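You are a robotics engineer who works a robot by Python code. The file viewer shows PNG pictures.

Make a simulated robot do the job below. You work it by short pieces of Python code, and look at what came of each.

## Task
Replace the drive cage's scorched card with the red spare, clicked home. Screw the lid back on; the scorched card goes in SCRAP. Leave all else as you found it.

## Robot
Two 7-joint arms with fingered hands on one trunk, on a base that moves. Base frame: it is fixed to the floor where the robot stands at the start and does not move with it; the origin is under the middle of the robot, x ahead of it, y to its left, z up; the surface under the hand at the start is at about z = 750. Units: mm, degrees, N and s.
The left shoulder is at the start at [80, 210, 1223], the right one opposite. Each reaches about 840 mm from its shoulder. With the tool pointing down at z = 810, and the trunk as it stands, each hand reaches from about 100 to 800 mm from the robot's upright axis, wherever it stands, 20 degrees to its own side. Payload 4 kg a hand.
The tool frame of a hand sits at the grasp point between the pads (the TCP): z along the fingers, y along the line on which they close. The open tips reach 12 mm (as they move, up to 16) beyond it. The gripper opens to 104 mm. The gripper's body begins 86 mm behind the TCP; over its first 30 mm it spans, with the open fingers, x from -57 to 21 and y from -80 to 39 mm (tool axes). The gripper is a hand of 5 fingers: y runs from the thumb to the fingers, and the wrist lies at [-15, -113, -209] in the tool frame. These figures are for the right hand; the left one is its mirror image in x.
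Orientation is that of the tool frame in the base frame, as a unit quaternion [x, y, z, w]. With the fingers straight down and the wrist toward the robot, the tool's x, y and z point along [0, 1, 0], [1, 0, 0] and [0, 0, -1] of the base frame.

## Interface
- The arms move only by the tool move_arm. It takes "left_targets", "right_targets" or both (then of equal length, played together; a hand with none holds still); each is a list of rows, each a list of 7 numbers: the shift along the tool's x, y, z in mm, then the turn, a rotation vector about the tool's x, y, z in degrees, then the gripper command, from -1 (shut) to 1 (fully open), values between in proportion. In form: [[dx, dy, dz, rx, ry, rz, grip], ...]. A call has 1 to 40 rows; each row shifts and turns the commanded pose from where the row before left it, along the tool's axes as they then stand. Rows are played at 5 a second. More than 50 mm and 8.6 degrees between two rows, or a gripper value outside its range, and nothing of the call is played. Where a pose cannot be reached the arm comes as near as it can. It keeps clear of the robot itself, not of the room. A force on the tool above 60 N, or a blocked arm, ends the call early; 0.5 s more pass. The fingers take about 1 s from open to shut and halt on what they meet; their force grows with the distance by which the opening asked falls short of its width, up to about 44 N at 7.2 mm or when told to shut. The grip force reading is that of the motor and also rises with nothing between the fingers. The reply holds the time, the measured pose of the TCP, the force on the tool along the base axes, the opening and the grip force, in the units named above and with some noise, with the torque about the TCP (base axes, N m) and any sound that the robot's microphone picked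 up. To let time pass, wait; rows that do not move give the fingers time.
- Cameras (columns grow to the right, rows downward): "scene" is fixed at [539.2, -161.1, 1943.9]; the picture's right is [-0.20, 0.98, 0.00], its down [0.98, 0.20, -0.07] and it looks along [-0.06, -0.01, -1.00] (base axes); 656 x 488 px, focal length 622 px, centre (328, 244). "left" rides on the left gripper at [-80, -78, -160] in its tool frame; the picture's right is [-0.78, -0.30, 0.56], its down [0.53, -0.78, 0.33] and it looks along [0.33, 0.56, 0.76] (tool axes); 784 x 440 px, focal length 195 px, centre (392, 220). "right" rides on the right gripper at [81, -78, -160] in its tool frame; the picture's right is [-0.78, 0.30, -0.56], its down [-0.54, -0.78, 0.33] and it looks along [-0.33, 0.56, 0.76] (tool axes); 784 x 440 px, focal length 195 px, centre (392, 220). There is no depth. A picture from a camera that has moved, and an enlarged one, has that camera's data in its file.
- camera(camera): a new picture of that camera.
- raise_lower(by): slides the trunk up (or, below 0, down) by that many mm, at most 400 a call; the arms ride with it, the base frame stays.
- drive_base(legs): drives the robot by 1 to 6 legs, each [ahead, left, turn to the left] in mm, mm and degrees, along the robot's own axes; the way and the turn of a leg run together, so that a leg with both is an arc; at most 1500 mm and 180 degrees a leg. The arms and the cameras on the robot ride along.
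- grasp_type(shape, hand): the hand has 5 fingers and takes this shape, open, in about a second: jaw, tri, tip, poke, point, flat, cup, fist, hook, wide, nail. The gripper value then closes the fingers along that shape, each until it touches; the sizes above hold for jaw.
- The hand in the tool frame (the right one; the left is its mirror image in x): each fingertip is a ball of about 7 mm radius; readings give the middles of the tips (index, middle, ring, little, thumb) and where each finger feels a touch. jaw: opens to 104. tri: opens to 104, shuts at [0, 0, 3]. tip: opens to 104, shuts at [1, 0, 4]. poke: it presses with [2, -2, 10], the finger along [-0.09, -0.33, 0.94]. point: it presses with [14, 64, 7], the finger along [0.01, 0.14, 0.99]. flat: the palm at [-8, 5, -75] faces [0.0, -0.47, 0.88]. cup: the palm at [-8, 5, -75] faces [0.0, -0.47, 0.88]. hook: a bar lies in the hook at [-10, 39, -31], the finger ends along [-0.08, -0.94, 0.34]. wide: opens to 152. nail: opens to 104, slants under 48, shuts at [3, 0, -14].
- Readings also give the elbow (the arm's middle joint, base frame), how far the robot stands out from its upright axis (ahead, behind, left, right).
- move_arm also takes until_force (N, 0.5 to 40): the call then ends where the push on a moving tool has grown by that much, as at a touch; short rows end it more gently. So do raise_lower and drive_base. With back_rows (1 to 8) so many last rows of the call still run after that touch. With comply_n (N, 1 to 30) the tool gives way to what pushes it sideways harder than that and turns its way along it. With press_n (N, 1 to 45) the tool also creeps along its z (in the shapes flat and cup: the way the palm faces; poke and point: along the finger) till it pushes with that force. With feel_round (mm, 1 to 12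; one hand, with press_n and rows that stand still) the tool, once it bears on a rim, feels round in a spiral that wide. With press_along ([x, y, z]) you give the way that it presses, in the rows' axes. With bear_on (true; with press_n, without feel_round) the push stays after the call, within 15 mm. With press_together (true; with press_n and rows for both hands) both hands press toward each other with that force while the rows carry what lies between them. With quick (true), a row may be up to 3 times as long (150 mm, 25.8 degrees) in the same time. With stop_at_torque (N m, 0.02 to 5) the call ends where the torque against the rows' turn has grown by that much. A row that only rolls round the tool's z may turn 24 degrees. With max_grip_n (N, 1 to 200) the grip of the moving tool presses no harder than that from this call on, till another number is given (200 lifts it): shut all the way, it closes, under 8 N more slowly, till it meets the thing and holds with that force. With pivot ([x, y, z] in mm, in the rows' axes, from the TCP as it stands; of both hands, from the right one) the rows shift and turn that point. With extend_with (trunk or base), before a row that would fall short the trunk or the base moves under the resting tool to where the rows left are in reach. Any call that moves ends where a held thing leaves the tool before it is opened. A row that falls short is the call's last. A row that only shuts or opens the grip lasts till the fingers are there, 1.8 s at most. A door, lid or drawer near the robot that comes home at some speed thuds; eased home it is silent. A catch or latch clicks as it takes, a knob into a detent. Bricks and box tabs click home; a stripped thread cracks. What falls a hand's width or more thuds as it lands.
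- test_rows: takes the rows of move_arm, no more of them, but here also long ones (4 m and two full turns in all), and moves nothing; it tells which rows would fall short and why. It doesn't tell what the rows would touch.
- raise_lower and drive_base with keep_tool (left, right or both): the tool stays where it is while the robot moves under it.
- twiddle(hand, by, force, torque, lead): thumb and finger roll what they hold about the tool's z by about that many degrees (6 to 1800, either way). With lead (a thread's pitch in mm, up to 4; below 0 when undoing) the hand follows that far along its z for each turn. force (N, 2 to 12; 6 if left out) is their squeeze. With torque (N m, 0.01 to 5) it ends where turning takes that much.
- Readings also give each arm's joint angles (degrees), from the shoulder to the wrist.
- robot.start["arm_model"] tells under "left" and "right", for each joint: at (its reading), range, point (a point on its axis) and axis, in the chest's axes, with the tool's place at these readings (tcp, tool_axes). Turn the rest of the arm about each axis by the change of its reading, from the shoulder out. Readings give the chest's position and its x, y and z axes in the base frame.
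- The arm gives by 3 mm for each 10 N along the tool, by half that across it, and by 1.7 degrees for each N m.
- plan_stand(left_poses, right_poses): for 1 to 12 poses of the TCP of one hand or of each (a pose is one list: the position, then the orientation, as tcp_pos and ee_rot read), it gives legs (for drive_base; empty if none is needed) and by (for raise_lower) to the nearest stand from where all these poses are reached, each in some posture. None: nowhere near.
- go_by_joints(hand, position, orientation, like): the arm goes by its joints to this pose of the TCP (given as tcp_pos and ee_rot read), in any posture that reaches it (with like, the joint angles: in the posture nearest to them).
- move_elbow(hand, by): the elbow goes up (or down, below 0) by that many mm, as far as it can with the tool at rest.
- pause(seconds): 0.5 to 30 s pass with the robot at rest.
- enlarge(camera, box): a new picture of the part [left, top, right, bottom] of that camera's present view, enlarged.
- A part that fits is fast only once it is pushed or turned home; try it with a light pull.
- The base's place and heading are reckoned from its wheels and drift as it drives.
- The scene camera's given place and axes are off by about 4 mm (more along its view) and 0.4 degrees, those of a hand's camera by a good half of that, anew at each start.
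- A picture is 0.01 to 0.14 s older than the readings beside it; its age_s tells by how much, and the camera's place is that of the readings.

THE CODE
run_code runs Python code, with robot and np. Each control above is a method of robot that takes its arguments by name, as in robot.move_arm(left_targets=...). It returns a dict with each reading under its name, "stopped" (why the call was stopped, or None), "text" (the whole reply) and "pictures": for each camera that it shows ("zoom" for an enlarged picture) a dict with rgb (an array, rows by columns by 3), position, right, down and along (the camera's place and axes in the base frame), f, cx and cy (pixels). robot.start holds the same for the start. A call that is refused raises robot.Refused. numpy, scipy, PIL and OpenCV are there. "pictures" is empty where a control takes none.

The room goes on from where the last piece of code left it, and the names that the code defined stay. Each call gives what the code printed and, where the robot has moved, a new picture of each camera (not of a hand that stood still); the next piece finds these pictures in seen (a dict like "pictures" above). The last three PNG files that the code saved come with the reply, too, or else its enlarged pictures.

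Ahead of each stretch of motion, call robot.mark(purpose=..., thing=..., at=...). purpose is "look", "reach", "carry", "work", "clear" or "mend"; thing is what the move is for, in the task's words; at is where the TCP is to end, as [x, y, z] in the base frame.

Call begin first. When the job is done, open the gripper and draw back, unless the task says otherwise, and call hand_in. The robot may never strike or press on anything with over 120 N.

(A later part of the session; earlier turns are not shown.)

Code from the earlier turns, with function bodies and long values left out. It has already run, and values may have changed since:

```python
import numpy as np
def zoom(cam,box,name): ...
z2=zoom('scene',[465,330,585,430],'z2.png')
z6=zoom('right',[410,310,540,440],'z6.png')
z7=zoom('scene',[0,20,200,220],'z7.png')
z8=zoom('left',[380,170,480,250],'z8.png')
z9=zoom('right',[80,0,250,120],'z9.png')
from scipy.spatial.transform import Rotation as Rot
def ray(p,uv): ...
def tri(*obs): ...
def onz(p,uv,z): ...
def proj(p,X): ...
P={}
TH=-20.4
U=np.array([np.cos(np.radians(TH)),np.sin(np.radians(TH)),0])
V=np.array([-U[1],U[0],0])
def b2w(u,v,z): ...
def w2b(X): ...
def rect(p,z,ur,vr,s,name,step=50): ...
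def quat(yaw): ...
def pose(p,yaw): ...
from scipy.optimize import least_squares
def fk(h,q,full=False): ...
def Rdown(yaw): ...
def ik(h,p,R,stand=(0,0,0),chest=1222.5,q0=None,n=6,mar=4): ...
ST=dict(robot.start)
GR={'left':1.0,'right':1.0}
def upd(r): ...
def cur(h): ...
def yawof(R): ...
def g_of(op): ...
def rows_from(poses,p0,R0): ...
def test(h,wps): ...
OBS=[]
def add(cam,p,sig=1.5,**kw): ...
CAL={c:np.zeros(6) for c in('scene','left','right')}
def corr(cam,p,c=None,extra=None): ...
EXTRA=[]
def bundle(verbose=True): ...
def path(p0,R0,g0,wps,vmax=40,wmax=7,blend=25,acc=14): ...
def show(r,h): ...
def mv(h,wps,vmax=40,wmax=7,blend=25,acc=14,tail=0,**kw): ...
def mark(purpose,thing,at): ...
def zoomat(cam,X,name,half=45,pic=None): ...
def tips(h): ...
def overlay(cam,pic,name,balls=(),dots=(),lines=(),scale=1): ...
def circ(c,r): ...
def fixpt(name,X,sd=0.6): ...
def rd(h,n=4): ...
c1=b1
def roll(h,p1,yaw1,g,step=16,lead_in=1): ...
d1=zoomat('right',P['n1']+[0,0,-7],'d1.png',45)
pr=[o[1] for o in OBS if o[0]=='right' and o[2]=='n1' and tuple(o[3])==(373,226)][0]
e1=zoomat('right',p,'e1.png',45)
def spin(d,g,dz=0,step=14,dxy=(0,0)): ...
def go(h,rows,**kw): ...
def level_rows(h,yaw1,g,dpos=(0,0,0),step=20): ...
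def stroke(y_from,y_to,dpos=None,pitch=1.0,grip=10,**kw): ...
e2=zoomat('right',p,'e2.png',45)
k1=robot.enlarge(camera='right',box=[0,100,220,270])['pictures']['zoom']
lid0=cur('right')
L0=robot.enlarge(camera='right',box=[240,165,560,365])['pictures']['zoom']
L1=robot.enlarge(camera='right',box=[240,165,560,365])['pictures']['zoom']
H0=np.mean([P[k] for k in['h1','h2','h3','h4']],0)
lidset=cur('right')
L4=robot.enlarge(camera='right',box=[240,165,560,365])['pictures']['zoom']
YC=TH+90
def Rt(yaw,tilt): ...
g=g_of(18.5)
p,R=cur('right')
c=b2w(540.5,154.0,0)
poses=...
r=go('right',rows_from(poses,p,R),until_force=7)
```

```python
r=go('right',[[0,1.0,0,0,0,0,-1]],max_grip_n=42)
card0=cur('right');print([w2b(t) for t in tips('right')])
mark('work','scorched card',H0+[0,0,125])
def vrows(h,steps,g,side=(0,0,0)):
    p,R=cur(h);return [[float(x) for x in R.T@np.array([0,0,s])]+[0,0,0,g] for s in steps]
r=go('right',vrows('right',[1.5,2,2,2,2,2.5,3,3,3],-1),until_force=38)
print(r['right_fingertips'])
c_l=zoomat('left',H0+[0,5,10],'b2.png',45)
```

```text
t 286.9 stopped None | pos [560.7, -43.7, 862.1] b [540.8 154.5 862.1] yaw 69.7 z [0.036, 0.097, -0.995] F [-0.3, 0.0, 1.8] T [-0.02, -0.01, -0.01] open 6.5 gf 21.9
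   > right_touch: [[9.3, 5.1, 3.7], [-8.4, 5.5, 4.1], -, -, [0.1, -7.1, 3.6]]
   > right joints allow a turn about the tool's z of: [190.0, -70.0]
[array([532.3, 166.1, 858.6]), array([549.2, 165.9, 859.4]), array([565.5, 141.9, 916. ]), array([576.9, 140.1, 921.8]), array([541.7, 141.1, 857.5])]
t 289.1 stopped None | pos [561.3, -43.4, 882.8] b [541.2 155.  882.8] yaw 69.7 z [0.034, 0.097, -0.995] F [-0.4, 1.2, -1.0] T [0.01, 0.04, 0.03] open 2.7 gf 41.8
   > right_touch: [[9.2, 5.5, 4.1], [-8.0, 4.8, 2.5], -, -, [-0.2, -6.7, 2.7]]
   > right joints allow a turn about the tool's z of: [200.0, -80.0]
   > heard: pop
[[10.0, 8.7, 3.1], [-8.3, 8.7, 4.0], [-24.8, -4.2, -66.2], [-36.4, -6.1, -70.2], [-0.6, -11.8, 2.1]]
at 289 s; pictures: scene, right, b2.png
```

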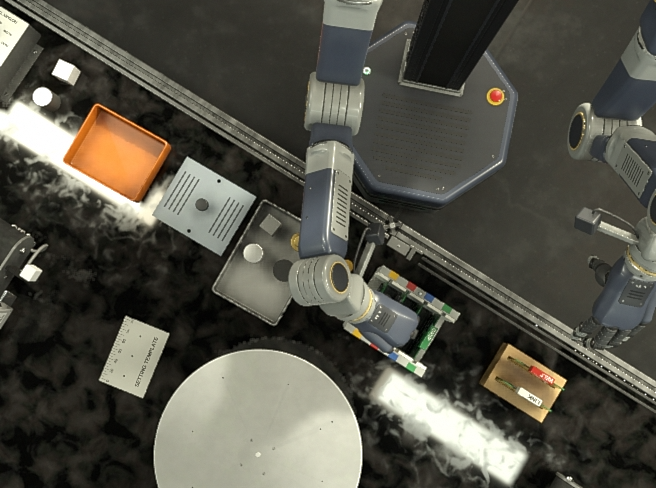

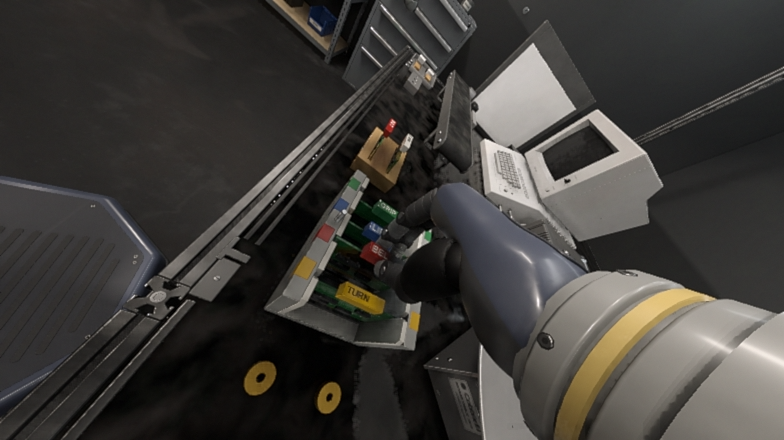

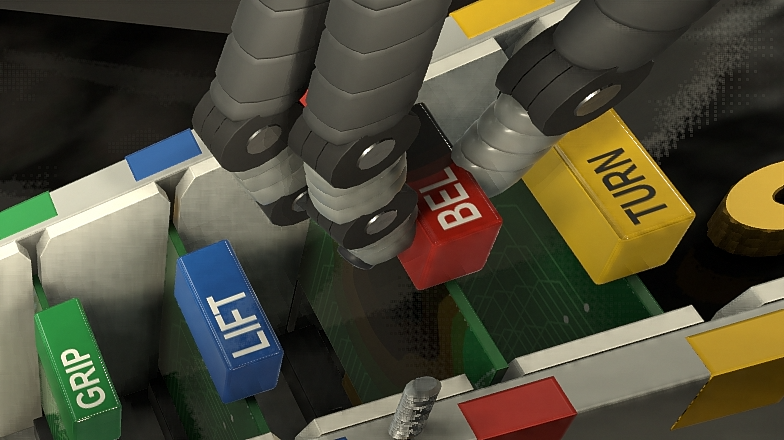

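```python
mark('carry','scorched card',b2w(560,-435,850))
p,R=cur('right')
r=mv('right',[(np.r_[b2w(540.6,154.6,0)[:2],992],R,-1)],vmax=14,acc=6,max_grip_n=32)
p,R=cur('right');card_up=(p,R)
n1_=zoomat('left',p-[0,0,70],'n1.png',120)
n2_=zoomat('right',p-[0,0,80],'n2.png',70)
```

```text
t 291.4 stopped None | pos [559.5, -45.4, 992.0] b [540.2 152.5 992. ] yaw 69.7 z [0.034, 0.097, -0.995] F [0.9, -0.1, -0.3] T [0.0, 0.02, 0.01] open 3.0 gf 31.3
   > right_touch: [[8.9, 4.6, 4.6], [-9.2, 5.4, 3.3], -, -, [0.2, -7.2, 3.5]]
   > right joints allow a turn about the tool's z of: [200.0, -80.0]
at 291 s; pictures: scene, right, n1.png, n2.png
```

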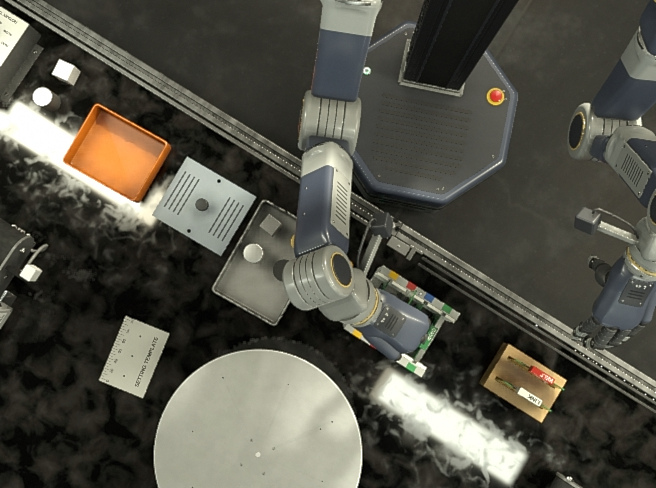

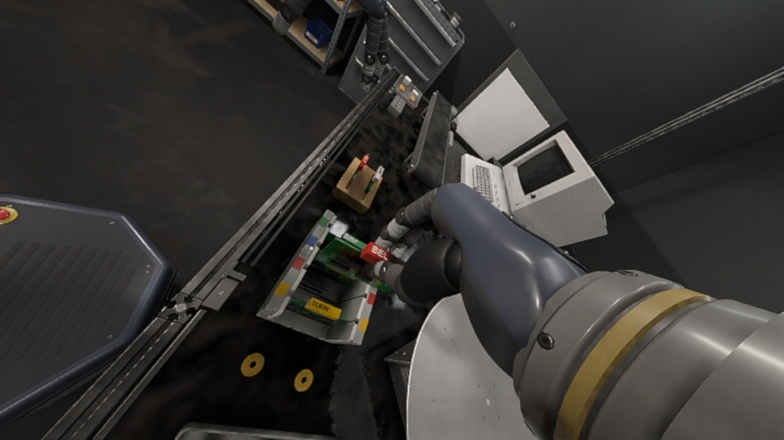

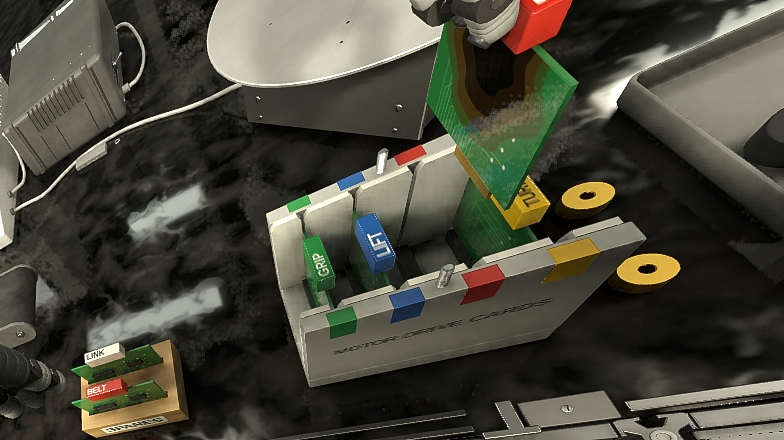

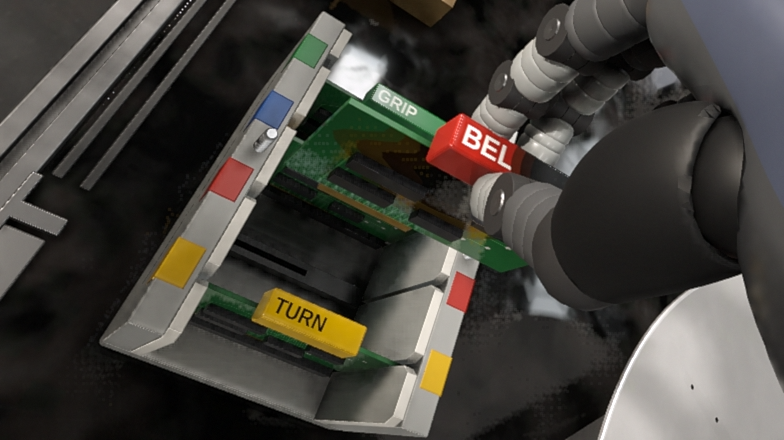

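```python
n3=zoomat('left',p-[0,0,55],'n3.png',62)
n4=zoomat('right',p-[0,0,70],'n4.png',42)
n5=zoomat('left',b2w(560,154,810),'n5.png',45)
```

```text
at 291 s; pictures: n3.png, n4.png, n5.png
```

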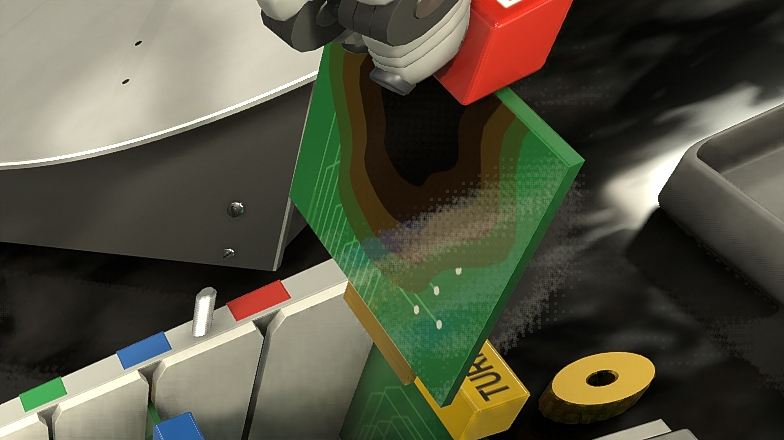

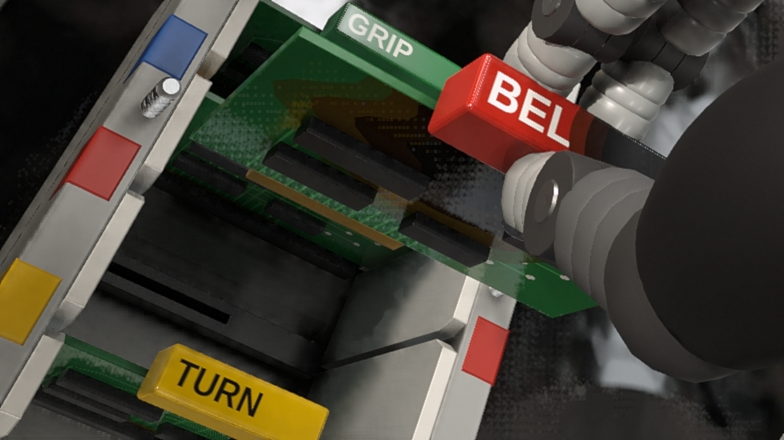

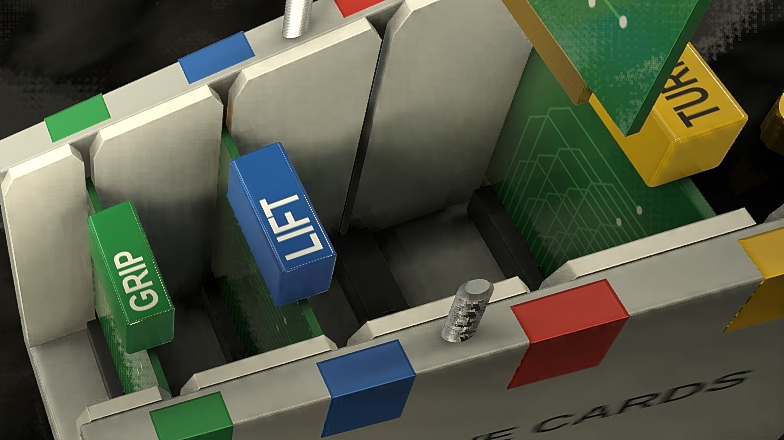

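```python
ql,qr=corr('left',n3),corr('right',n4)
def onv(q,uv,v):
    o,d=ray(q,uv);return o+d*(v-o@V)/(d@V)
def onu(q,uv,u):
    o,d=ray(q,uv);return o+d*(u-o@U)/(d@U)
for n,a,b in[('near top -v',(585,160),(302,28)),('near bot -v',(449,404),(190,140)),('tongue near',(413,383),(247,178)),('tongue far',(347,295),(395,250)),('handle near bottom -v',(543,65),(428,130))]:
    X,e=tri((ql,a),(qr,b));print(n,w2b(X),e)
for n,a in[('far bot',(291,198)),('near top+v',(568,166)),('near bot+v',(441,406))]:print(n,w2b(onv(ql,a,154.5)))
for n,a in[('far bot',(553,318)),('near bot',(190,140)),('tn',(247,178)),('tf',(395,250))]:print(n,w2b(onv(qr,a,152.5)))
# far guide mouth
q5=corr('left',n5)
for n,a,b in[('mouth+v top',(366,17),(470,276)),('throat+v',(381,50),(463,322)),('throat-v',(386,52),(443,338))]:
    print(n,w2b(onu(q5,a,587.5)),w2b(onu(qr,b,587.5)))
print('slot low',w2b(onu(q5,(343,230),587.5)),w2b(onu(qr,(328,368),587.5)))
print('socket',w2b(onv(qr,(230,316),154.6)))
qs=corr('scene',z7)
for zz in (785,795):print([w2b(onz(qs,a,zz)) for a in[(235,205),(415,302),(332,445),(153,347)]])
print(tri((qs,(235,205)),(corr('right',z6),(434,413))),tri((qs,(153,347)),(corr('right',z6),(468,208))),tri((qs,(332,445)),(corr('right',z6),(350,77))))
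```

```text
near top -v [490.4 151.9 978.8] [0.6 0.6]
near bot -v [492.2 152.  911.3] [0.3 0.3]
tongue near [508.1 152.5 905. ] [0.6 0.6]
tongue far [548.7 153.5 905.3] [0.2 0.2]
handle near bottom -v [519.2 147.  979.3] [0. 0.]
far bot [592.5 154.5 911.1]
near top+v [489.2 154.5 979.7]
near bot+v [490.4 154.5 913.6]
far bot [590.6 152.5 915.9]
near bot [492.5 152.5 910.5]
tn [508.5 152.5 906. ]
tf [547.8 152.5 908.2]
mouth+v top [587.5 160.4 869.6] [587.5 171.6 867.6]
throat+v [587.5 155.2 854.8] [587.5 156.9 872.8]
throat-v [587.5 153.9 853.2] [587.5 153.7 863.3]
slot low [587.5 154.5 776.8] [587.5 155.3 780.3]
socket [546.5 154.6 790.3]
[array([ 500.2, -524.5,  785. ]), array([ 489.5, -363.9,  785. ]), array([ 617. , -356.8,  785. ]), array([ 627.1, -516.1,  785. ])]
[array([ 500.7, -519.7,  795. ]), array([ 490.2, -360.4,  795. ]), array([ 616.5, -353.4,  795. ]), array([ 626.5, -511.4,  795. ])]
(array([ 286.8, -665.2,  786.6]), array([0.5, 0.5])) (array([ 407.8, -701.1,  787.8]), array([0.3, 0.3])) (array([ 453.5, -547.2,  793.4]), array([1.2, 1.2]))
at 291 s; pictures: none, as the robot has not moved
```

```python
YB=TH+3.8;UB=np.array([np.cos(np.radians(YB)),np.sin(np.radians(YB)),0]);BC=b2w(558.5,-439,0)
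tcpB=BC-13*UB+[0,0,822]
wps=[(b2w(545,40,992),Rt(50,-10),-1),(tcpB+[0,0,95]+40*V,Rt(YB+5,-44),-1),(tcpB+[0,0,14],Rt(YB,-48),-1)]
p,R=cur('right');poses=path(p,R,-1,wps,blend=50)
print(len(poses),robot.test_rows(right_targets=rows_from(poses+[(tcpB-[0,0,8],Rt(YB,-48),-1)],p,R))['text'])
mark('carry','scorched card',tcpB)
r=mv('right',wps,blend=50)
print(r['right_joint angles'],r['right_elbow'])
s1=zoomat('scene',BC+[0,0,780],'s1.png',70)
s2=zoomat('right',BC+[0,0,770],'s2.png',100)
m1=zoomat('scene',b2w(540,154,860),'m1.png',41)
```

```text
19 every row is in reach
right fingertips at the last pose, as now bent (base frame): [[369.0, -594.0, 816.0], [364.0, -612.0, 816.0], [301.0, -610.0, 852.0], [293.0, -620.0, 854.0], [352.0, -599.0, 802.0]]
t 296.2 stopped None | pos [358.7, -600.9, 833.7] b [ 545.7 -438.2  833.7] yaw -16.9 z [0.717, -0.213, -0.664] F [0.1, 0.8, -0.4] T [0.03, 0.0, 0.01] open 3.4 gf 31.6
   > right_touch: [[9.3, 4.9, 4.1], [-8.7, 4.9, 2.5], -, -, [0.2, -8.1, 3.1]]
   > right joints allow a turn about the tool's z of: [50.0, -110.0]
[51.9, 14.5, 39.6, 66.7, 79.8, -71.4, -100.8] [127.5, -250.2, 928.3]
at 296 s; pictures: scene, right, s1.png, s2.png, m1.png
```

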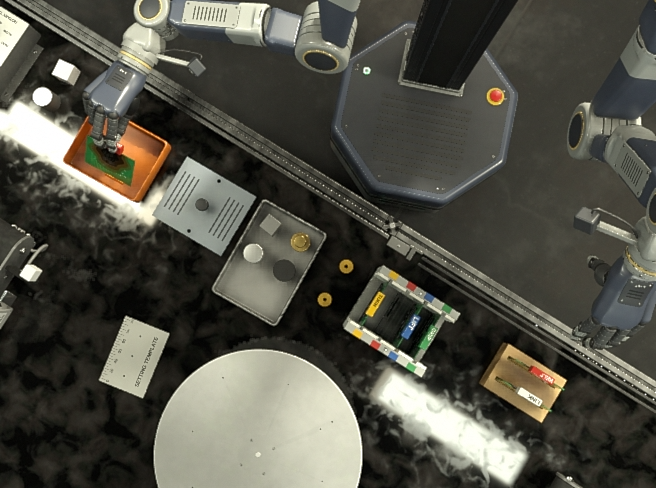

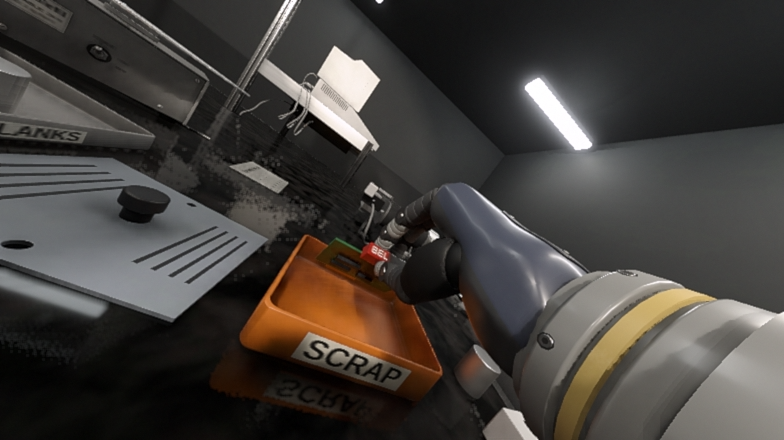

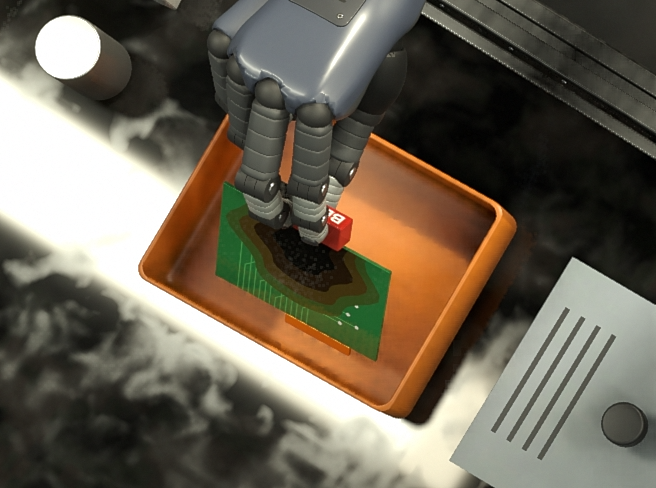

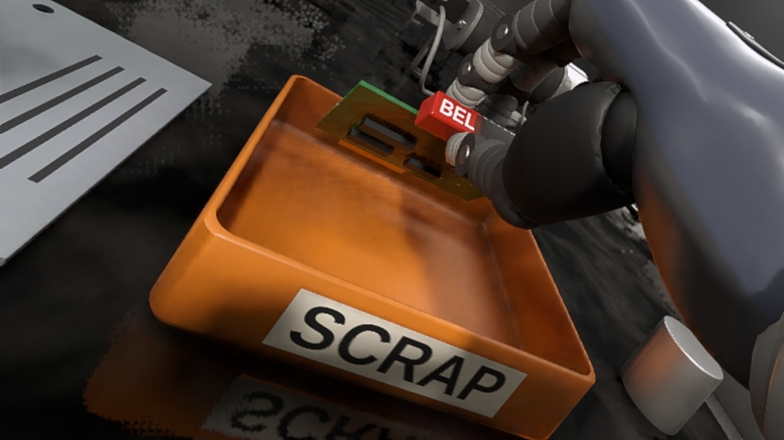

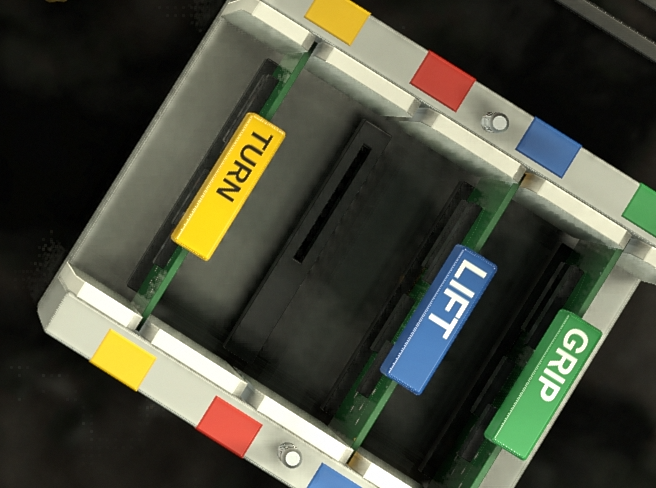

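```python
p,R=cur('right')
r=mv('right',[(np.r_[p[:2],808],R,-1)],vmax=4,until_force=2)
p,R=cur('right')
mark('clear','scorched card',p+R@[0,0,-45])
r=go('right',[[0,0,0,0,0,0,g_of(30)],[0,0,-4,0,0,0,g_of(30)],[0,0,-7,0,0,0,g_of(30)],[0,0,-12,0,0,0,g_of(30)],[0,3,-12,0,0,0,g_of(30)],[0,4,-10,0,0,0,g_of(30)]])
s1=zoomat('scene',BC+[0,0,780],'s1.png',70)
s2=zoomat('right',BC+[0,0,770],'s2.png',100)
```

```text
t 298.2 stopped stopped in row 7 (right hand): the force on the tool changed by as much as was asked; the commanded pose now lies on the row's line, as far along as the tool got | pos [357.8, -600.6, 815.4] b [ 544.7 -438.2  815.4] yaw -17.0 z [0.718, -0.215, -0.662] F [0.0, -0.3, 0.2] T [0.03, -0.03, -0.06] open 3.6 gf 31.9
   > right_touch: [[9.5, 3.0, 4.0], [-8.3, 5.1, 2.9], -, -, [0.1, -7.4, 2.9]]
   > right joints allow a turn about the tool's z of: [50.0, -100.0]
   > stopped in row 7 (right hand): the force on the tool changed by as much as was asked; the commanded pose now lies on the row's line, as far along as the tool got
t 300.7 stopped None | pos [329.4, -591.4, 849.7] b [ 514.9 -439.5  849.7] yaw -16.9 z [0.715, -0.214, -0.665] F [-0.4, -0.9, 0.2] T [0.03, 0.0, -0.01] open 29.6 gf 0.1
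   > right joints allow a turn about the tool's z of: [50.0, -110.0]
at 301 s; pictures: scene, right, s1.png, s2.png
```

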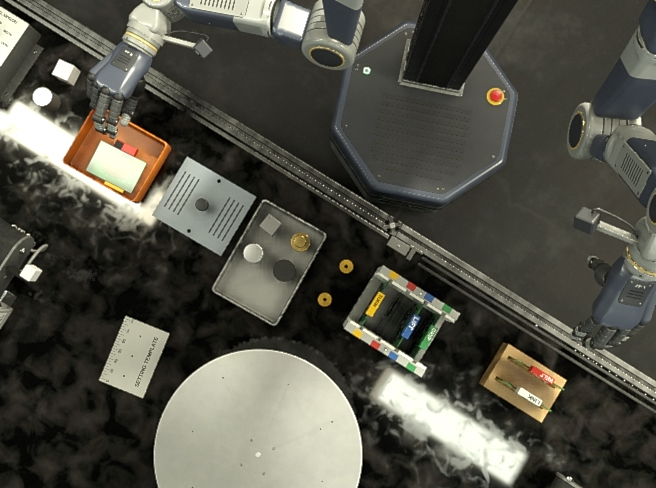

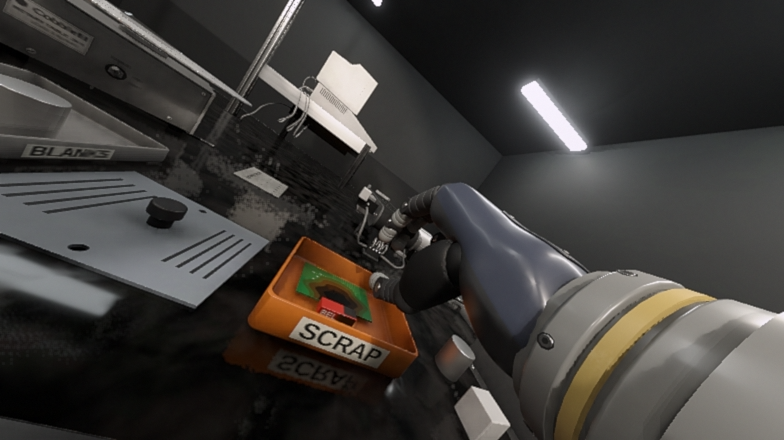

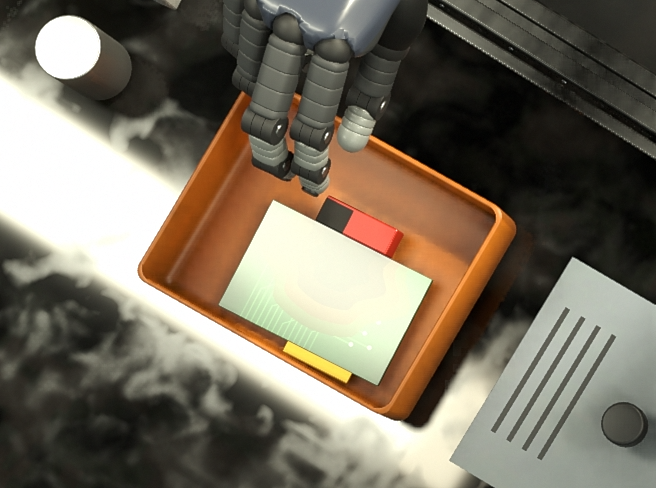

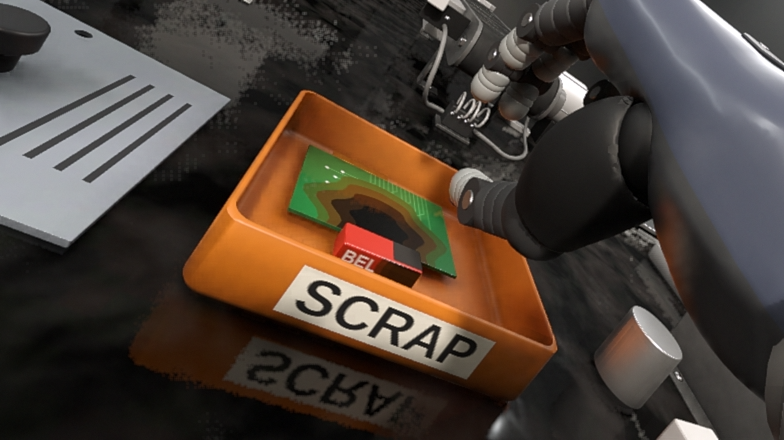

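```python
add('scene',z2,2,r1=(371,176),r2=(475,240),r3=(461,265),r4=(357,201))
add('left',z8,2,r1=(352,228),r2=(244,255),r3=(240,230),r4=(347,202))
add('right',z9,2,r1=(300,112),r2=(210,10),r3=(247,10),r4=(335,109))
add('right',k1,3,r1=(128,265),r4=(168,237))
bundle(['r1','r2','r3','r4','h1','h2','h3','h4','n1','n2'])
HS=np.mean([P[k] for k in['r1','r2','r3','r4']],0);print(HS,w2b(HS))
H0=np.mean([P[k] for k in['h1','h2','h3','h4']],0);print(w2b(H0))
print('white',[w2b(onz(corr('scene',z2),a,HS[2])) for a in[(307,281),(412,344),(398,373),(293,308)]])
print('rack top',tri((corr('scene',z2),(248,69)),(corr('left',z8),(522,294)),(corr('right',z9),(388,335))))
for tilt in (0,-6):
  for z in (862,930,975,990):
    e,q=ik('left',np.r_[H0[:2],z],Rt(YC,tilt),n=3,mar=1,q0=[-39,58,-6,31,-29,-102,108]);print(tilt,z,round(e,1),q.round(0))
  test('left',[(HS+[0,0,30],Rt(TH,tilt)),(HS,Rt(TH,tilt)),(HS+[0,0,130],Rt(TH,tilt)),(np.r_[H0[:2],985],Rt(YC,tilt)),(np.r_[H0[:2],930],Rt(YC,tilt)),(np.r_[H0[:2],850],Rt(YC,tilt))])
```

```text
h1 [538.6 -41.3 864.9] bench [519.2 149.  864.9] sd [0.3 0.3 1. ]
h2 [541.7 -31.  865.2] bench [518.5 159.8 865.2] sd [0.3 0.3 1. ]
h3 [582.7 -45.6 864.5] bench [562.1 160.4 864.5] sd [0.4 0.4 1.1]
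h4 [579.1 -56.1 864.5] bench [562.3 149.3 864.5] sd [0.4 0.4 1.1]
n1 [514.4  -7.5 884.8] bench [484.7 172.3 884.8] sd [0.2 0.2 0.8]
n2 [619.4 -46.2 884.9] bench [596.7 172.7 884.9] sd [0.2 0.2 0.9]
r1 [596.7 215.5 844. ] bench [484.2 410.  844. ] sd [0.8 0.9 1.4]
r2 [611.9 255.9 843.8] bench [484.3 453.1 843.8] sd [0.9 1.  1.5]
r3 [621.5 252.6 844.9] bench [494.4 453.4 844.9] sd [0.9 1.  1.5]
r4 [606.5 212.3 845.1] bench [494.4 410.4 845.1] sd [0.8 0.9 1.5]
rms 0.52 bad []
{'scene': [1.7, -1.74, -0.09, 0.33, -0.2, -0.09], 'left': [-0.8, 0.88, 0.59, -0.29, -0.11, -0.5], 'right': [1.01, -0.51, 4.46, 0.09, 0.01, 0.01]}
[609.1 234.1 844.4] [489.3 431.7 844.4]
[540.5 154.6 864.8]
white [array([528.2, 410. , 844.4]), array([527.3, 453. , 844.4]), array([538.7, 454. , 844.4]), array([539. , 410.7, 844.4])]
rack top (array([570.4, 183.2, 786.4]), array([0.3, 0.3, 0.2]))
0 862 0.0 [ -38.   62.   -6.   26.  -29. -100.  108.]
0 930 0.0 [ -38.   64.   -7.   34.  -30. -110.  102.]
0 975 0.0 [ -38.   67.   -5.   37.  -33. -114.   98.]
0 990 0.0 [ -41.   69.    3.   37.  -41. -114.   95.]
every row is in reach
left fingertips at the last pose, as now bent (base frame): [[586.0, 9.0, 847.0], [570.0, 15.0, 846.0], [554.0, 22.0, 850.0], [539.0, 25.0, 869.0], [539.0, -99.0, 848.0]]
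-6 862 0.0 [ -40.   64.   -8.   18.  -32. -100.  112.]
-6 930 0.0 [ -39.   66.   -9.   29.  -33. -109.  104.]
-6 975 0.0 [ -39.   69.   -8.   33.  -35. -114.  100.]
-6 990 0.0 [ -42.   70.   -0.   33.  -44. -114.   97.]
every row is in reach
left fingertips at the last pose, as now bent (base frame): [[586.0, 9.0, 853.0], [570.0, 16.0, 852.0], [554.0, 22.0, 856.0], [539.0, 23.0, 875.0], [540.0, -99.0, 842.0]]
at 301 s; pictures: scene
```

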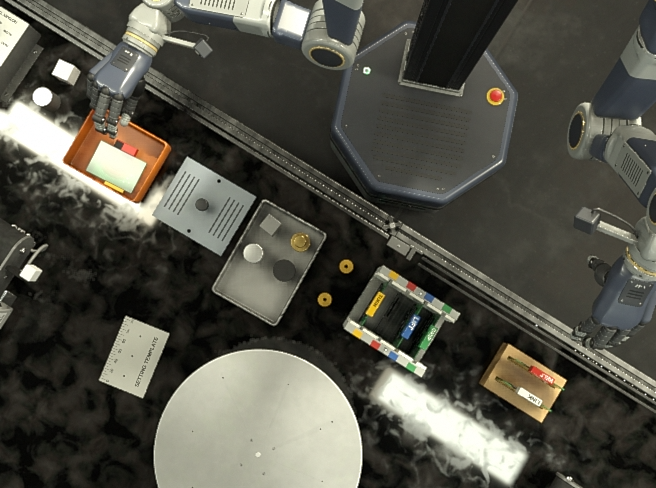

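```python
mark('reach','red spare card',HS+[0,0,-2])
r=upd(robot.grasp_type(shape='tri',hand='left'));GR['left']=1.0
r=mv('left',[(HS+[0,0,70]-15*U,Rt(TH,-6),g_of(30)),(HS+[0,0,18],Rt(TH,-6),g_of(24))],vmax=35)
print(r['left_fingertips'])
b1=zoomat('left',HS+[0,0,-5],'b1.png',55)
T=tips('left');HB=[P[k] for k in['r1','r2','r3','r4','r1']]
overlay('left',b1,'o1.png',balls=[(T[i],7) for i in(0,1,4)],lines=[HB],scale=1.5)
p,R=cur('left');print(R.T@(HS-p))
```

```text
t 304.4 stopped None | pos [607.6, 233.3, 863.0] b [488.2 430.5 863. ] yaw -20.2 z [0.099, -0.038, -0.994] F [0.0, -0.4, 0.2] T [0.03, 0.01, -0.04] open 24.0 gf 0.1
   > left joints allow a turn about the tool's z of: [90.0, -150.0]
[[-9.1, 19.2, 3.6], [8.8, 19.1, 3.9], [24.6, -7.5, -56.0], [36.5, -8.6, -61.6], [-0.1, -19.6, 3.8]]
[ 1.3 -0.8 18.6]
at 304 s; pictures: scene, left, b1.png, o1.png
```

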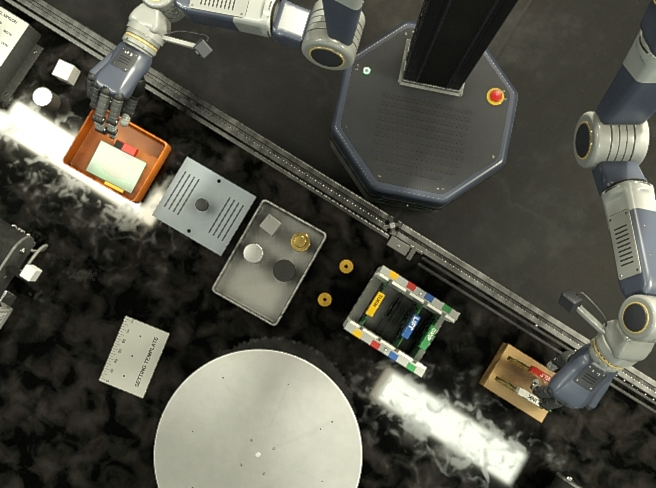

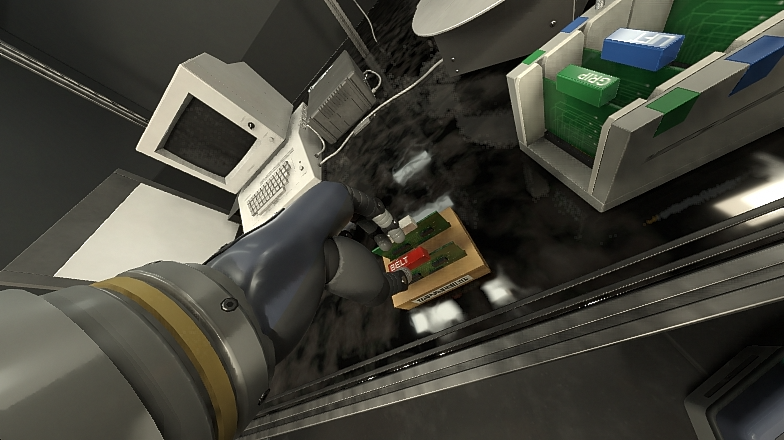

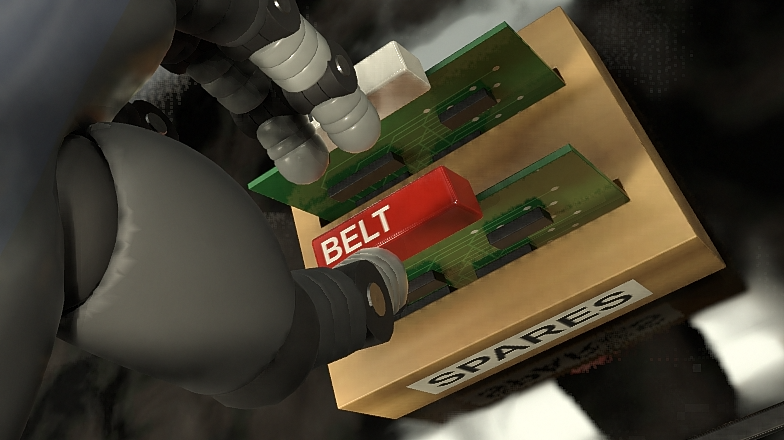

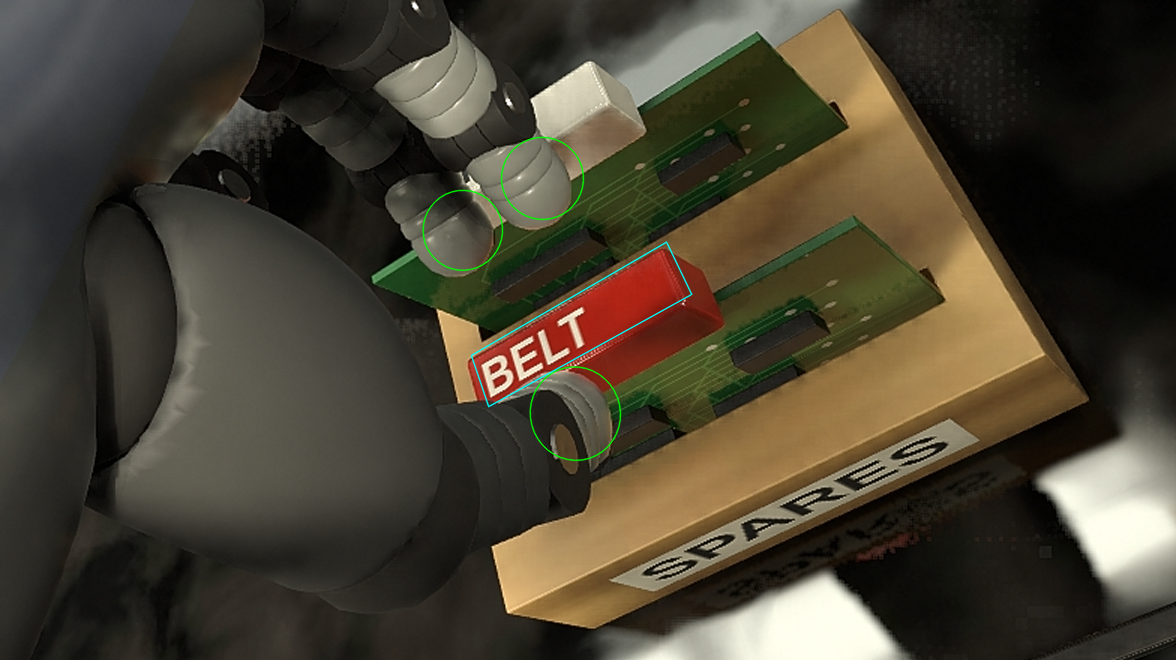

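```python
fixpt('li',T[0]);fixpt('lm',T[1]);fixpt('lt',T[4])
add('left',b1,2,li=(355,124),lm=(302,157),lt=(378,279))
add('left',b1,1.5,r4=(442,165),r1=(457,200),r3=(312,240))
bundle(['r1','r2','r3','r4','h1','h2','h3','h4','n1','n2'])
HS=np.mean([P[k] for k in['r1','r2','r3','r4']],0);H0=np.mean([P[k] for k in['h1','h2','h3','h4']],0);print(w2b(HS),w2b(H0))
r=mv('left',[(HS+[0,0,8],Rt(TH,-6),None),(HS+[0,0,-2.0],Rt(TH,-6),None)],vmax=6,until_force=4)
p,R=cur('left');print(R.T@(HS-p))
b1=zoomat('left',HS+[0,0,-5],'b1.png',55)
T=tips('left');HB=[P[k] for k in['r1','r2','r3','r4','r1']]
overlay('left',b1,'o1.png',balls=[(T[i],7) for i in(0,1,4)],lines=[HB],scale=1.5)
```

```text
h1 [538.6 -41.4 864.5] bench [519.3 149.  864.5] sd [0.3 0.3 0.9]
h2 [541.7 -31.1 864.9] bench [518.6 159.7 864.9] sd [0.3 0.3 0.9]
h3 [582.7 -45.7 864. ] bench [562.1 160.3 864. ] sd [0.4 0.4 1. ]
h4 [579.1 -56.1 864. ] bench [562.3 149.3 864. ] sd [0.4 0.4 1. ]
n1 [514.4  -7.6 884.5] bench [484.8 172.2 884.5] sd [0.2 0.2 0.7]
n2 [619.4 -46.2 884.4] bench [596.7 172.6 884.4] sd [0.2 0.2 0.7]
r1 [596.8 215.4 843.4] bench [484.3 409.9 843.4] sd [0.6 0.5 1.1]
r2 [611.8 255.5 843.4] bench [484.4 452.7 843.4] sd [0.8 0.9 1.4]
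r3 [621.3 252.2 844.5] bench [494.4 453.  844.5] sd [0.8 0.7 1.2]
r4 [606.3 212.  844.6] bench [494.4 410.1 844.6] sd [0.7 0.5 1.1]
rms 0.52 bad []
{'scene': [1.56, -1.66, 1.61, 0.33, -0.19, -0.1], 'left': [0.24, 0.43, 1.1, -0.32, -0.16, -0.48], 'right': [0.82, -0.44, 5.01, 0.05, -0.01, -0.01]}
[489.4 431.4 844. ] [540.5 154.6 864.4]
t 305.7 stopped None | pos [611.0, 235.7, 840.3] b [490.5 433.9 840.3] yaw -20.2 z [0.099, -0.038, -0.994] F [0.4, -0.3, -0.8] T [0.03, -0.01, 0.01] open 24.0 gf 0.0
   > left joints allow a turn about the tool's z of: [80.0, -150.0]
[-2.5 -0.7 -3.8]
at 306 s; pictures: scene, left, b1.png, o1.png
```

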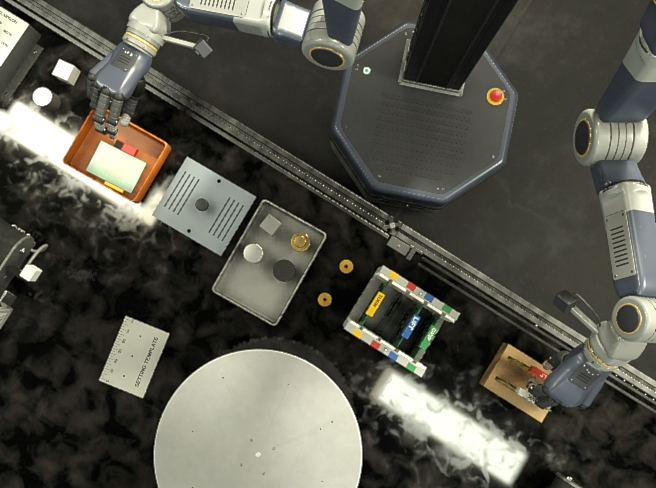

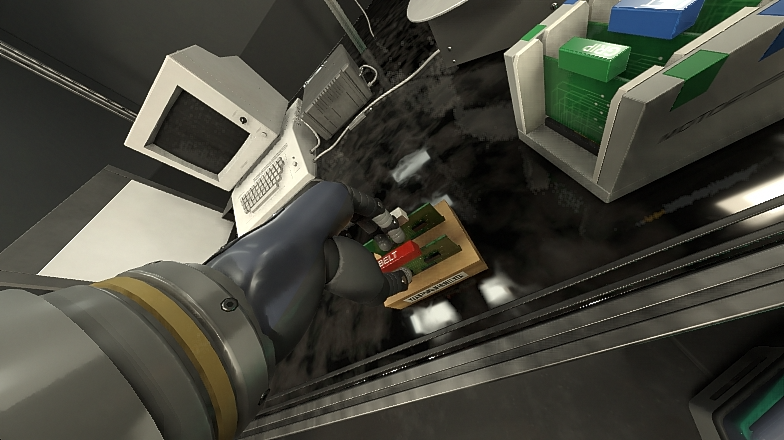

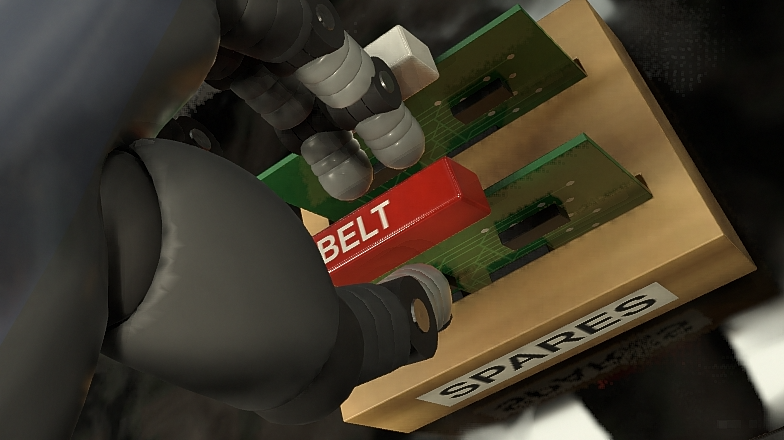

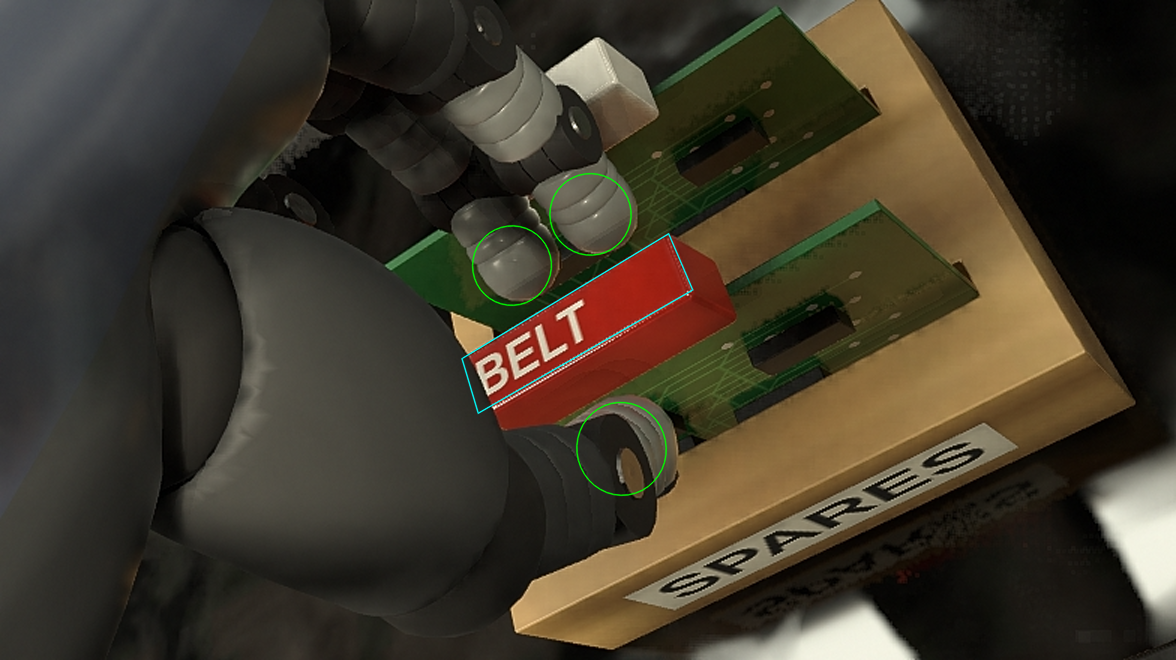

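```python
S0=robot.start
def camR(p): return np.array([p['right'],p['down'],p['along']],float).T
MOUNT={}
for h in('left','right'):
    p=S0['pictures'][h];R=Rot.from_quat(S0[h+'_ee_rot']).as_matrix()
    MOUNT[h]=(R.T@(p['position']-np.array(S0[h+'_tcp_pos'])),R.T@camR(p));print(h,MOUNT[h][0],np.round(MOUNT[h][1].T,3).tolist())
def tcpcam(h,p=None,off=None):
    p=robot.camera(camera=h)['pictures'][h] if p is None else p
    R=camR(p)@MOUNT[h][1].T;R=Rot.from_matrix(R).as_matrix()
    return np.array(p['position'])-R@(MOUNT[h][0] if off is None else off),R
print('reading',cur('left')[0],'from camera',tcpcam('left',b1)[0],tcpcam('left',seen['left'])[0],tcpcam('left',r['pictures']['left'])[0] if 'left' in r['pictures'] else None)
pp=[o[1] for o in OBS if o[2]=='li'][0];print('before: reading [607.6 233.3 863.0]',tcpcam('left',pp)[0])
for o,t in[(L1,[568.5,-26.8,920.1]),(L0,lid0[0]),(L4,lidset[0]),(e1,[492.5,-138.2,764.9]),(e2,[559.1,-165.1,764.4]),(n4,card_up[0]),(c1,[514.8,-8.4,887.8]),(pr,[511.5,-8.6,884.3]),(d1,[492.0,-138.7,789.4]),(k1,[567.3,-24.6,938.2])]:
    print(tcpcam('right',o)[0]-t)
```

```text
left [ -82.5  -75.8 -159.6] [[-0.777, -0.295, 0.556], [0.534, -0.777, 0.334], [0.333, 0.556, 0.761]]
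right [  80.7  -76.3 -158.5] [[-0.775, 0.298, -0.557], [-0.536, -0.777, 0.331], [-0.334, 0.555, 0.762]]
reading [611.  235.7 840.3] from camera [609.4 236.3 840.8] [609.4 236.3 840.8] None
before: reading [607.6 233.3 863.0] [607.5 236.9 862.5]
[-1.5  0.4  0.2]
[1.  1.8 2.2]
[-0.   2.   0.9]
[-1.1  0.1  1.6]
[-1.7  1.4  1.9]
[ 0.5 -0.6  0.7]
[1.1 0.4 0.5]
[ 0.1 -0.2  1.3]
[ 0.8 -0.8  2.6]
[-0.8 -1.6 -0.7]
at 306 s; pictures: none, as the robot has not moved
```

```python
NOM={'left':np.array([-80.4,-77.8,-159.9]),'right':np.array([80.6,-77.8,-159.9])}
Mr=(MOUNT['right'][1]+np.diag([-1,1,1])@MOUNT['left'][1]@np.diag([-1,1,1]))/2
NOMR={'right':Rot.from_matrix(Mr).as_matrix()};NOMR['left']=np.diag([-1,1,1])@NOMR['right']@np.diag([-1,1,1])
def toolpic(h,p):
    q=dict(p);q['position']=NOM[h].copy();q['right'],q['down'],q['along']=NOMR[h].T;q['rigid']=True;return q
RIG=[]
tipsT={'ti1':[-0.1,29.5,3.5],'tt1':[0.5,-31.5,3.4],'li':[-9.1,19.2,3.6],'lm':[8.8,19.1,3.9],'lt':[-0.1,-19.6,3.8]}
for o in list(OBS):
    if (o[2] in('ti1','tt1') and o[0]=='right') or o[2] in('li','lm','lt'):
        RIG.append((o[0],toolpic(o[0],o[1]),np.array(tipsT[o[2]]),o[3],3.0))
OBS[:]=[o for o in OBS if not((o[2] in('ti1','tt1') and o[0]=='right') or o[2] in('li','lm','lt'))]
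del EXTRA[3:]
ph=[o[1] for o in OBS if o[0]=='right' and o[2]=='h1'][0]
for X,uv in [([7.4,17.0,4.5],(431,131)),([-8.6,17.2,3.2],(490,165)),([0,-18,3.9],(408,287))]: RIG.append(('right',toolpic('right',ph),np.array(X),np.array(uv,float),3.0))
add('left',b1,1.5,r4=(446,155),r1=(460,196))
VIEW={}
def bundle(verbose=True):
    ids=sorted({o[2] for o in OBS});cams=['scene','left','right']
    key=lambda o:(o[0],)+tuple(np.round(o[1]['position'],2))
    views=sorted({key(o) for o in OBS if o[0]!='scene'})
    X0=[P[i] if i in P else tri(*[(corr(o[0],o[1]),o[3]) for o in OBS if o[2]==i])[0] for i in ids]
    x0=np.r_[np.concatenate([CAL[c] for c in cams]),np.concatenate([VIEW.get(v,np.zeros(6)) for v in views]),np.ravel(X0)]
    def f(x):
        C={c:x[6*i:6*i+6] for i,c in enumerate(cams)};E={v:x[18+6*i:24+6*i] for i,v in enumerate(views)}
        X=dict(zip(ids,x[18+6*len(views):].reshape(-1,3)));r=[];cache={}
        for o in OBS:
            if id(o[1]) not in cache: cache[id(o[1])]=corr(o[0],o[1],C[o[0]],E.get(key(o)))
            r+=list((proj(cache[id(o[1])],X[o[2]])-o[3])/o[4])
        for o in RIG: r+=list((proj(corr(o[0],o[1],C[o[0]]),o[2])-o[3])/o[4])
        r+=list(C['scene']/[4,4,8,.4,.4,.4])
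        for c in('left','right'):r+=list(C[c]/[2.2,2.2,3,.23,.23,.23])
        for v in views:r+=list(E[v]/[.7,.7,.7,.15,.15,.15])
        for e in EXTRA:r+=list(np.atleast_1d(e(X)))
        return np.array(r)
    s=least_squares(f,x0,loss='soft_l1',f_scale=2)
    for i,c in enumerate(cams):CAL[c]=s.x[6*i:6*i+6]
    for i,v in enumerate(views):VIEW[v]=s.x[18+6*i:24+6*i]
    for i,xx in zip(ids,s.x[18+6*len(views):].reshape(-1,3)):
        P[i]=xx
        if verbose is True or (verbose and i in verbose):print(i,xx,'bench',w2b(xx))
    rr=s.fun[:2*len(OBS)].reshape(-1,2)
    print('rms',np.sqrt((rr**2).mean()).round(2),'bad',[(o[0],o[2],list(r.round(1))) for o,r in zip(OBS,rr) if np.abs(r).max()>2.5]);print({c:CAL[c].round(2).tolist() for c in cams})
    print('view sd',np.round(np.sqrt((np.array(list(VIEW.values()))**2).mean(0)),2).tolist(),'rig',s.fun[2*len(OBS):2*len(OBS)+2*len(RIG)])
bundle(['r1','r2','r3','r4','h1','h2','h3','h4','n1','n2','A','B','C','D'])
def best(cam,p): return corr(cam,p,None,VIEW.get((cam,)+tuple(np.round(p['position'],2))))
def tool_from(h,q):
    """tool pose from a refined camera pose q"""
    t=corr(h,toolpic(h,q));R=camR(q)@camR(t).T;R=Rot.from_matrix(R).as_matrix();return np.array(q['position'])-R@t['position'],R
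HS=np.mean([P[k] for k in['r1','r2','r3','r4']],0);H0=np.mean([P[k] for k in['h1','h2','h3','h4']],0)
p,R=tool_from('left',best('left',b1));print(p,cur('left')[0],R.T@(HS-p))
```

```text
A [478.3 -76.8 869.9] bench [475.   94.8 869.9]
B [531.6  68.4 869.8] bench [474.4 249.5 869.8]
C [654.8  22.7 869.9] bench [605.8 249.5 869.9]
D [ 600.6 -122.3  869.9] bench [605.6  94.7 869.9]
h1 [538.4 -41.5 864.9] bench [519.1 148.8 864.9]
h2 [541.5 -31.2 865.2] bench [518.4 159.5 865.2]
h3 [582.4 -45.9 864.3] bench [561.9 160.  864.3]
h4 [578.8 -56.3 864.3] bench [562.1 148.9 864.3]
n1 [514.2  -7.7 884.7] bench [484.7 172.  884.7]
n2 [619.2 -46.6 884.7] bench [596.6 172.2 884.7]
r1 [597.1 215.6 843.8] bench [484.6 410.2 843.8]
r2 [612.1 255.4 844. ] bench [484.7 452.7 844. ]
r3 [621.7 252.1 845.2] bench [494.8 453.  845.2]
r4 [606.4 211.7 845.5] bench [494.6 409.8 845.5]
rms 0.48 bad []
{'scene': [0.57, -2.03, 0.84, 0.34, -0.13, 0.0], 'left': [-0.01, 0.19, 0.82, -0.23, -0.12, -0.36], 'right': [1.27, -0.27, 4.72, -0.0, -0.04, 0.09]}
view sd [0.37, 0.35, 0.33, 0.06, 0.05, 0.03] rig [-0.1  0.5 -0.7  1.2  0.3 -0.4  0.5  0.  -0.2 -0.1  0.8  0.6  0.2 -0.1
  0.7  0.7]
[610.7 233.4 840.7] [611.  235.7 840.3] [-0.2 -1.  -4. ]
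at 306 s; pictures: none, as the robot has not moved
```

```python
r=go('left',[[0,-0.6,-1.7,0,0,0,g_of(17)],[0,0,0,0,0,0,-1]],max_grip_n=40)
print(r['left_fingertips'])
mark('carry','red spare card',H0+[0,0,-2])
r=go('left',vrows('left',[3,5,7,9,11,12,12,8],-1),until_force=12)
p,R=cur('left')
b1=zoomat('left',p-[0,0,45],'b1.png',50)
print(r['left_fingertips'])
```

```text
t 306.9 stopped None | pos [610.3, 233.8, 842.8] b [490.5 431.9 842.8] yaw -20.2 z [0.101, -0.037, -0.994] F [0.5, -0.1, -0.4] T [-0.01, -0.03, -0.02] open 10.1 gf 39.8
   > left_touch: [[-8.8, 8.1, 3.7], [8.4, 9.0, 2.7], -, -, [-0.6, -4.0, 0.5]]
   > left joints allow a turn about the tool's z of: [80.0, -150.0]
[[-9.0, 11.9, 3.5], [8.4, 11.9, 2.8], [25.5, -7.2, -60.8], [35.5, -7.9, -65.7], [0.0, -8.7, 1.5]]
t 309.9 stopped None | pos [608.6, 234.4, 908.0] b [488.7 431.8 908. ] yaw -20.2 z [0.101, -0.037, -0.994] F [0.3, 0.8, 1.0] T [0.02, 0.01, 0.03] open 9.8 gf 40.2
   > left_touch: [[-8.9, 8.7, 3.6], [9.0, 7.6, 2.6], -, -, [-0.4, -4.1, 0.9]]
   > left joints allow a turn about the tool's z of: [100.0, -160.0]
[[-9.0, 11.9, 3.5], [8.9, 12.0, 3.1], [25.5, -5.3, -65.2], [36.2, -5.7, -69.6], [0.0, -8.7, 1.5]]
at 310 s; pictures: scene, left, b1.png
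```

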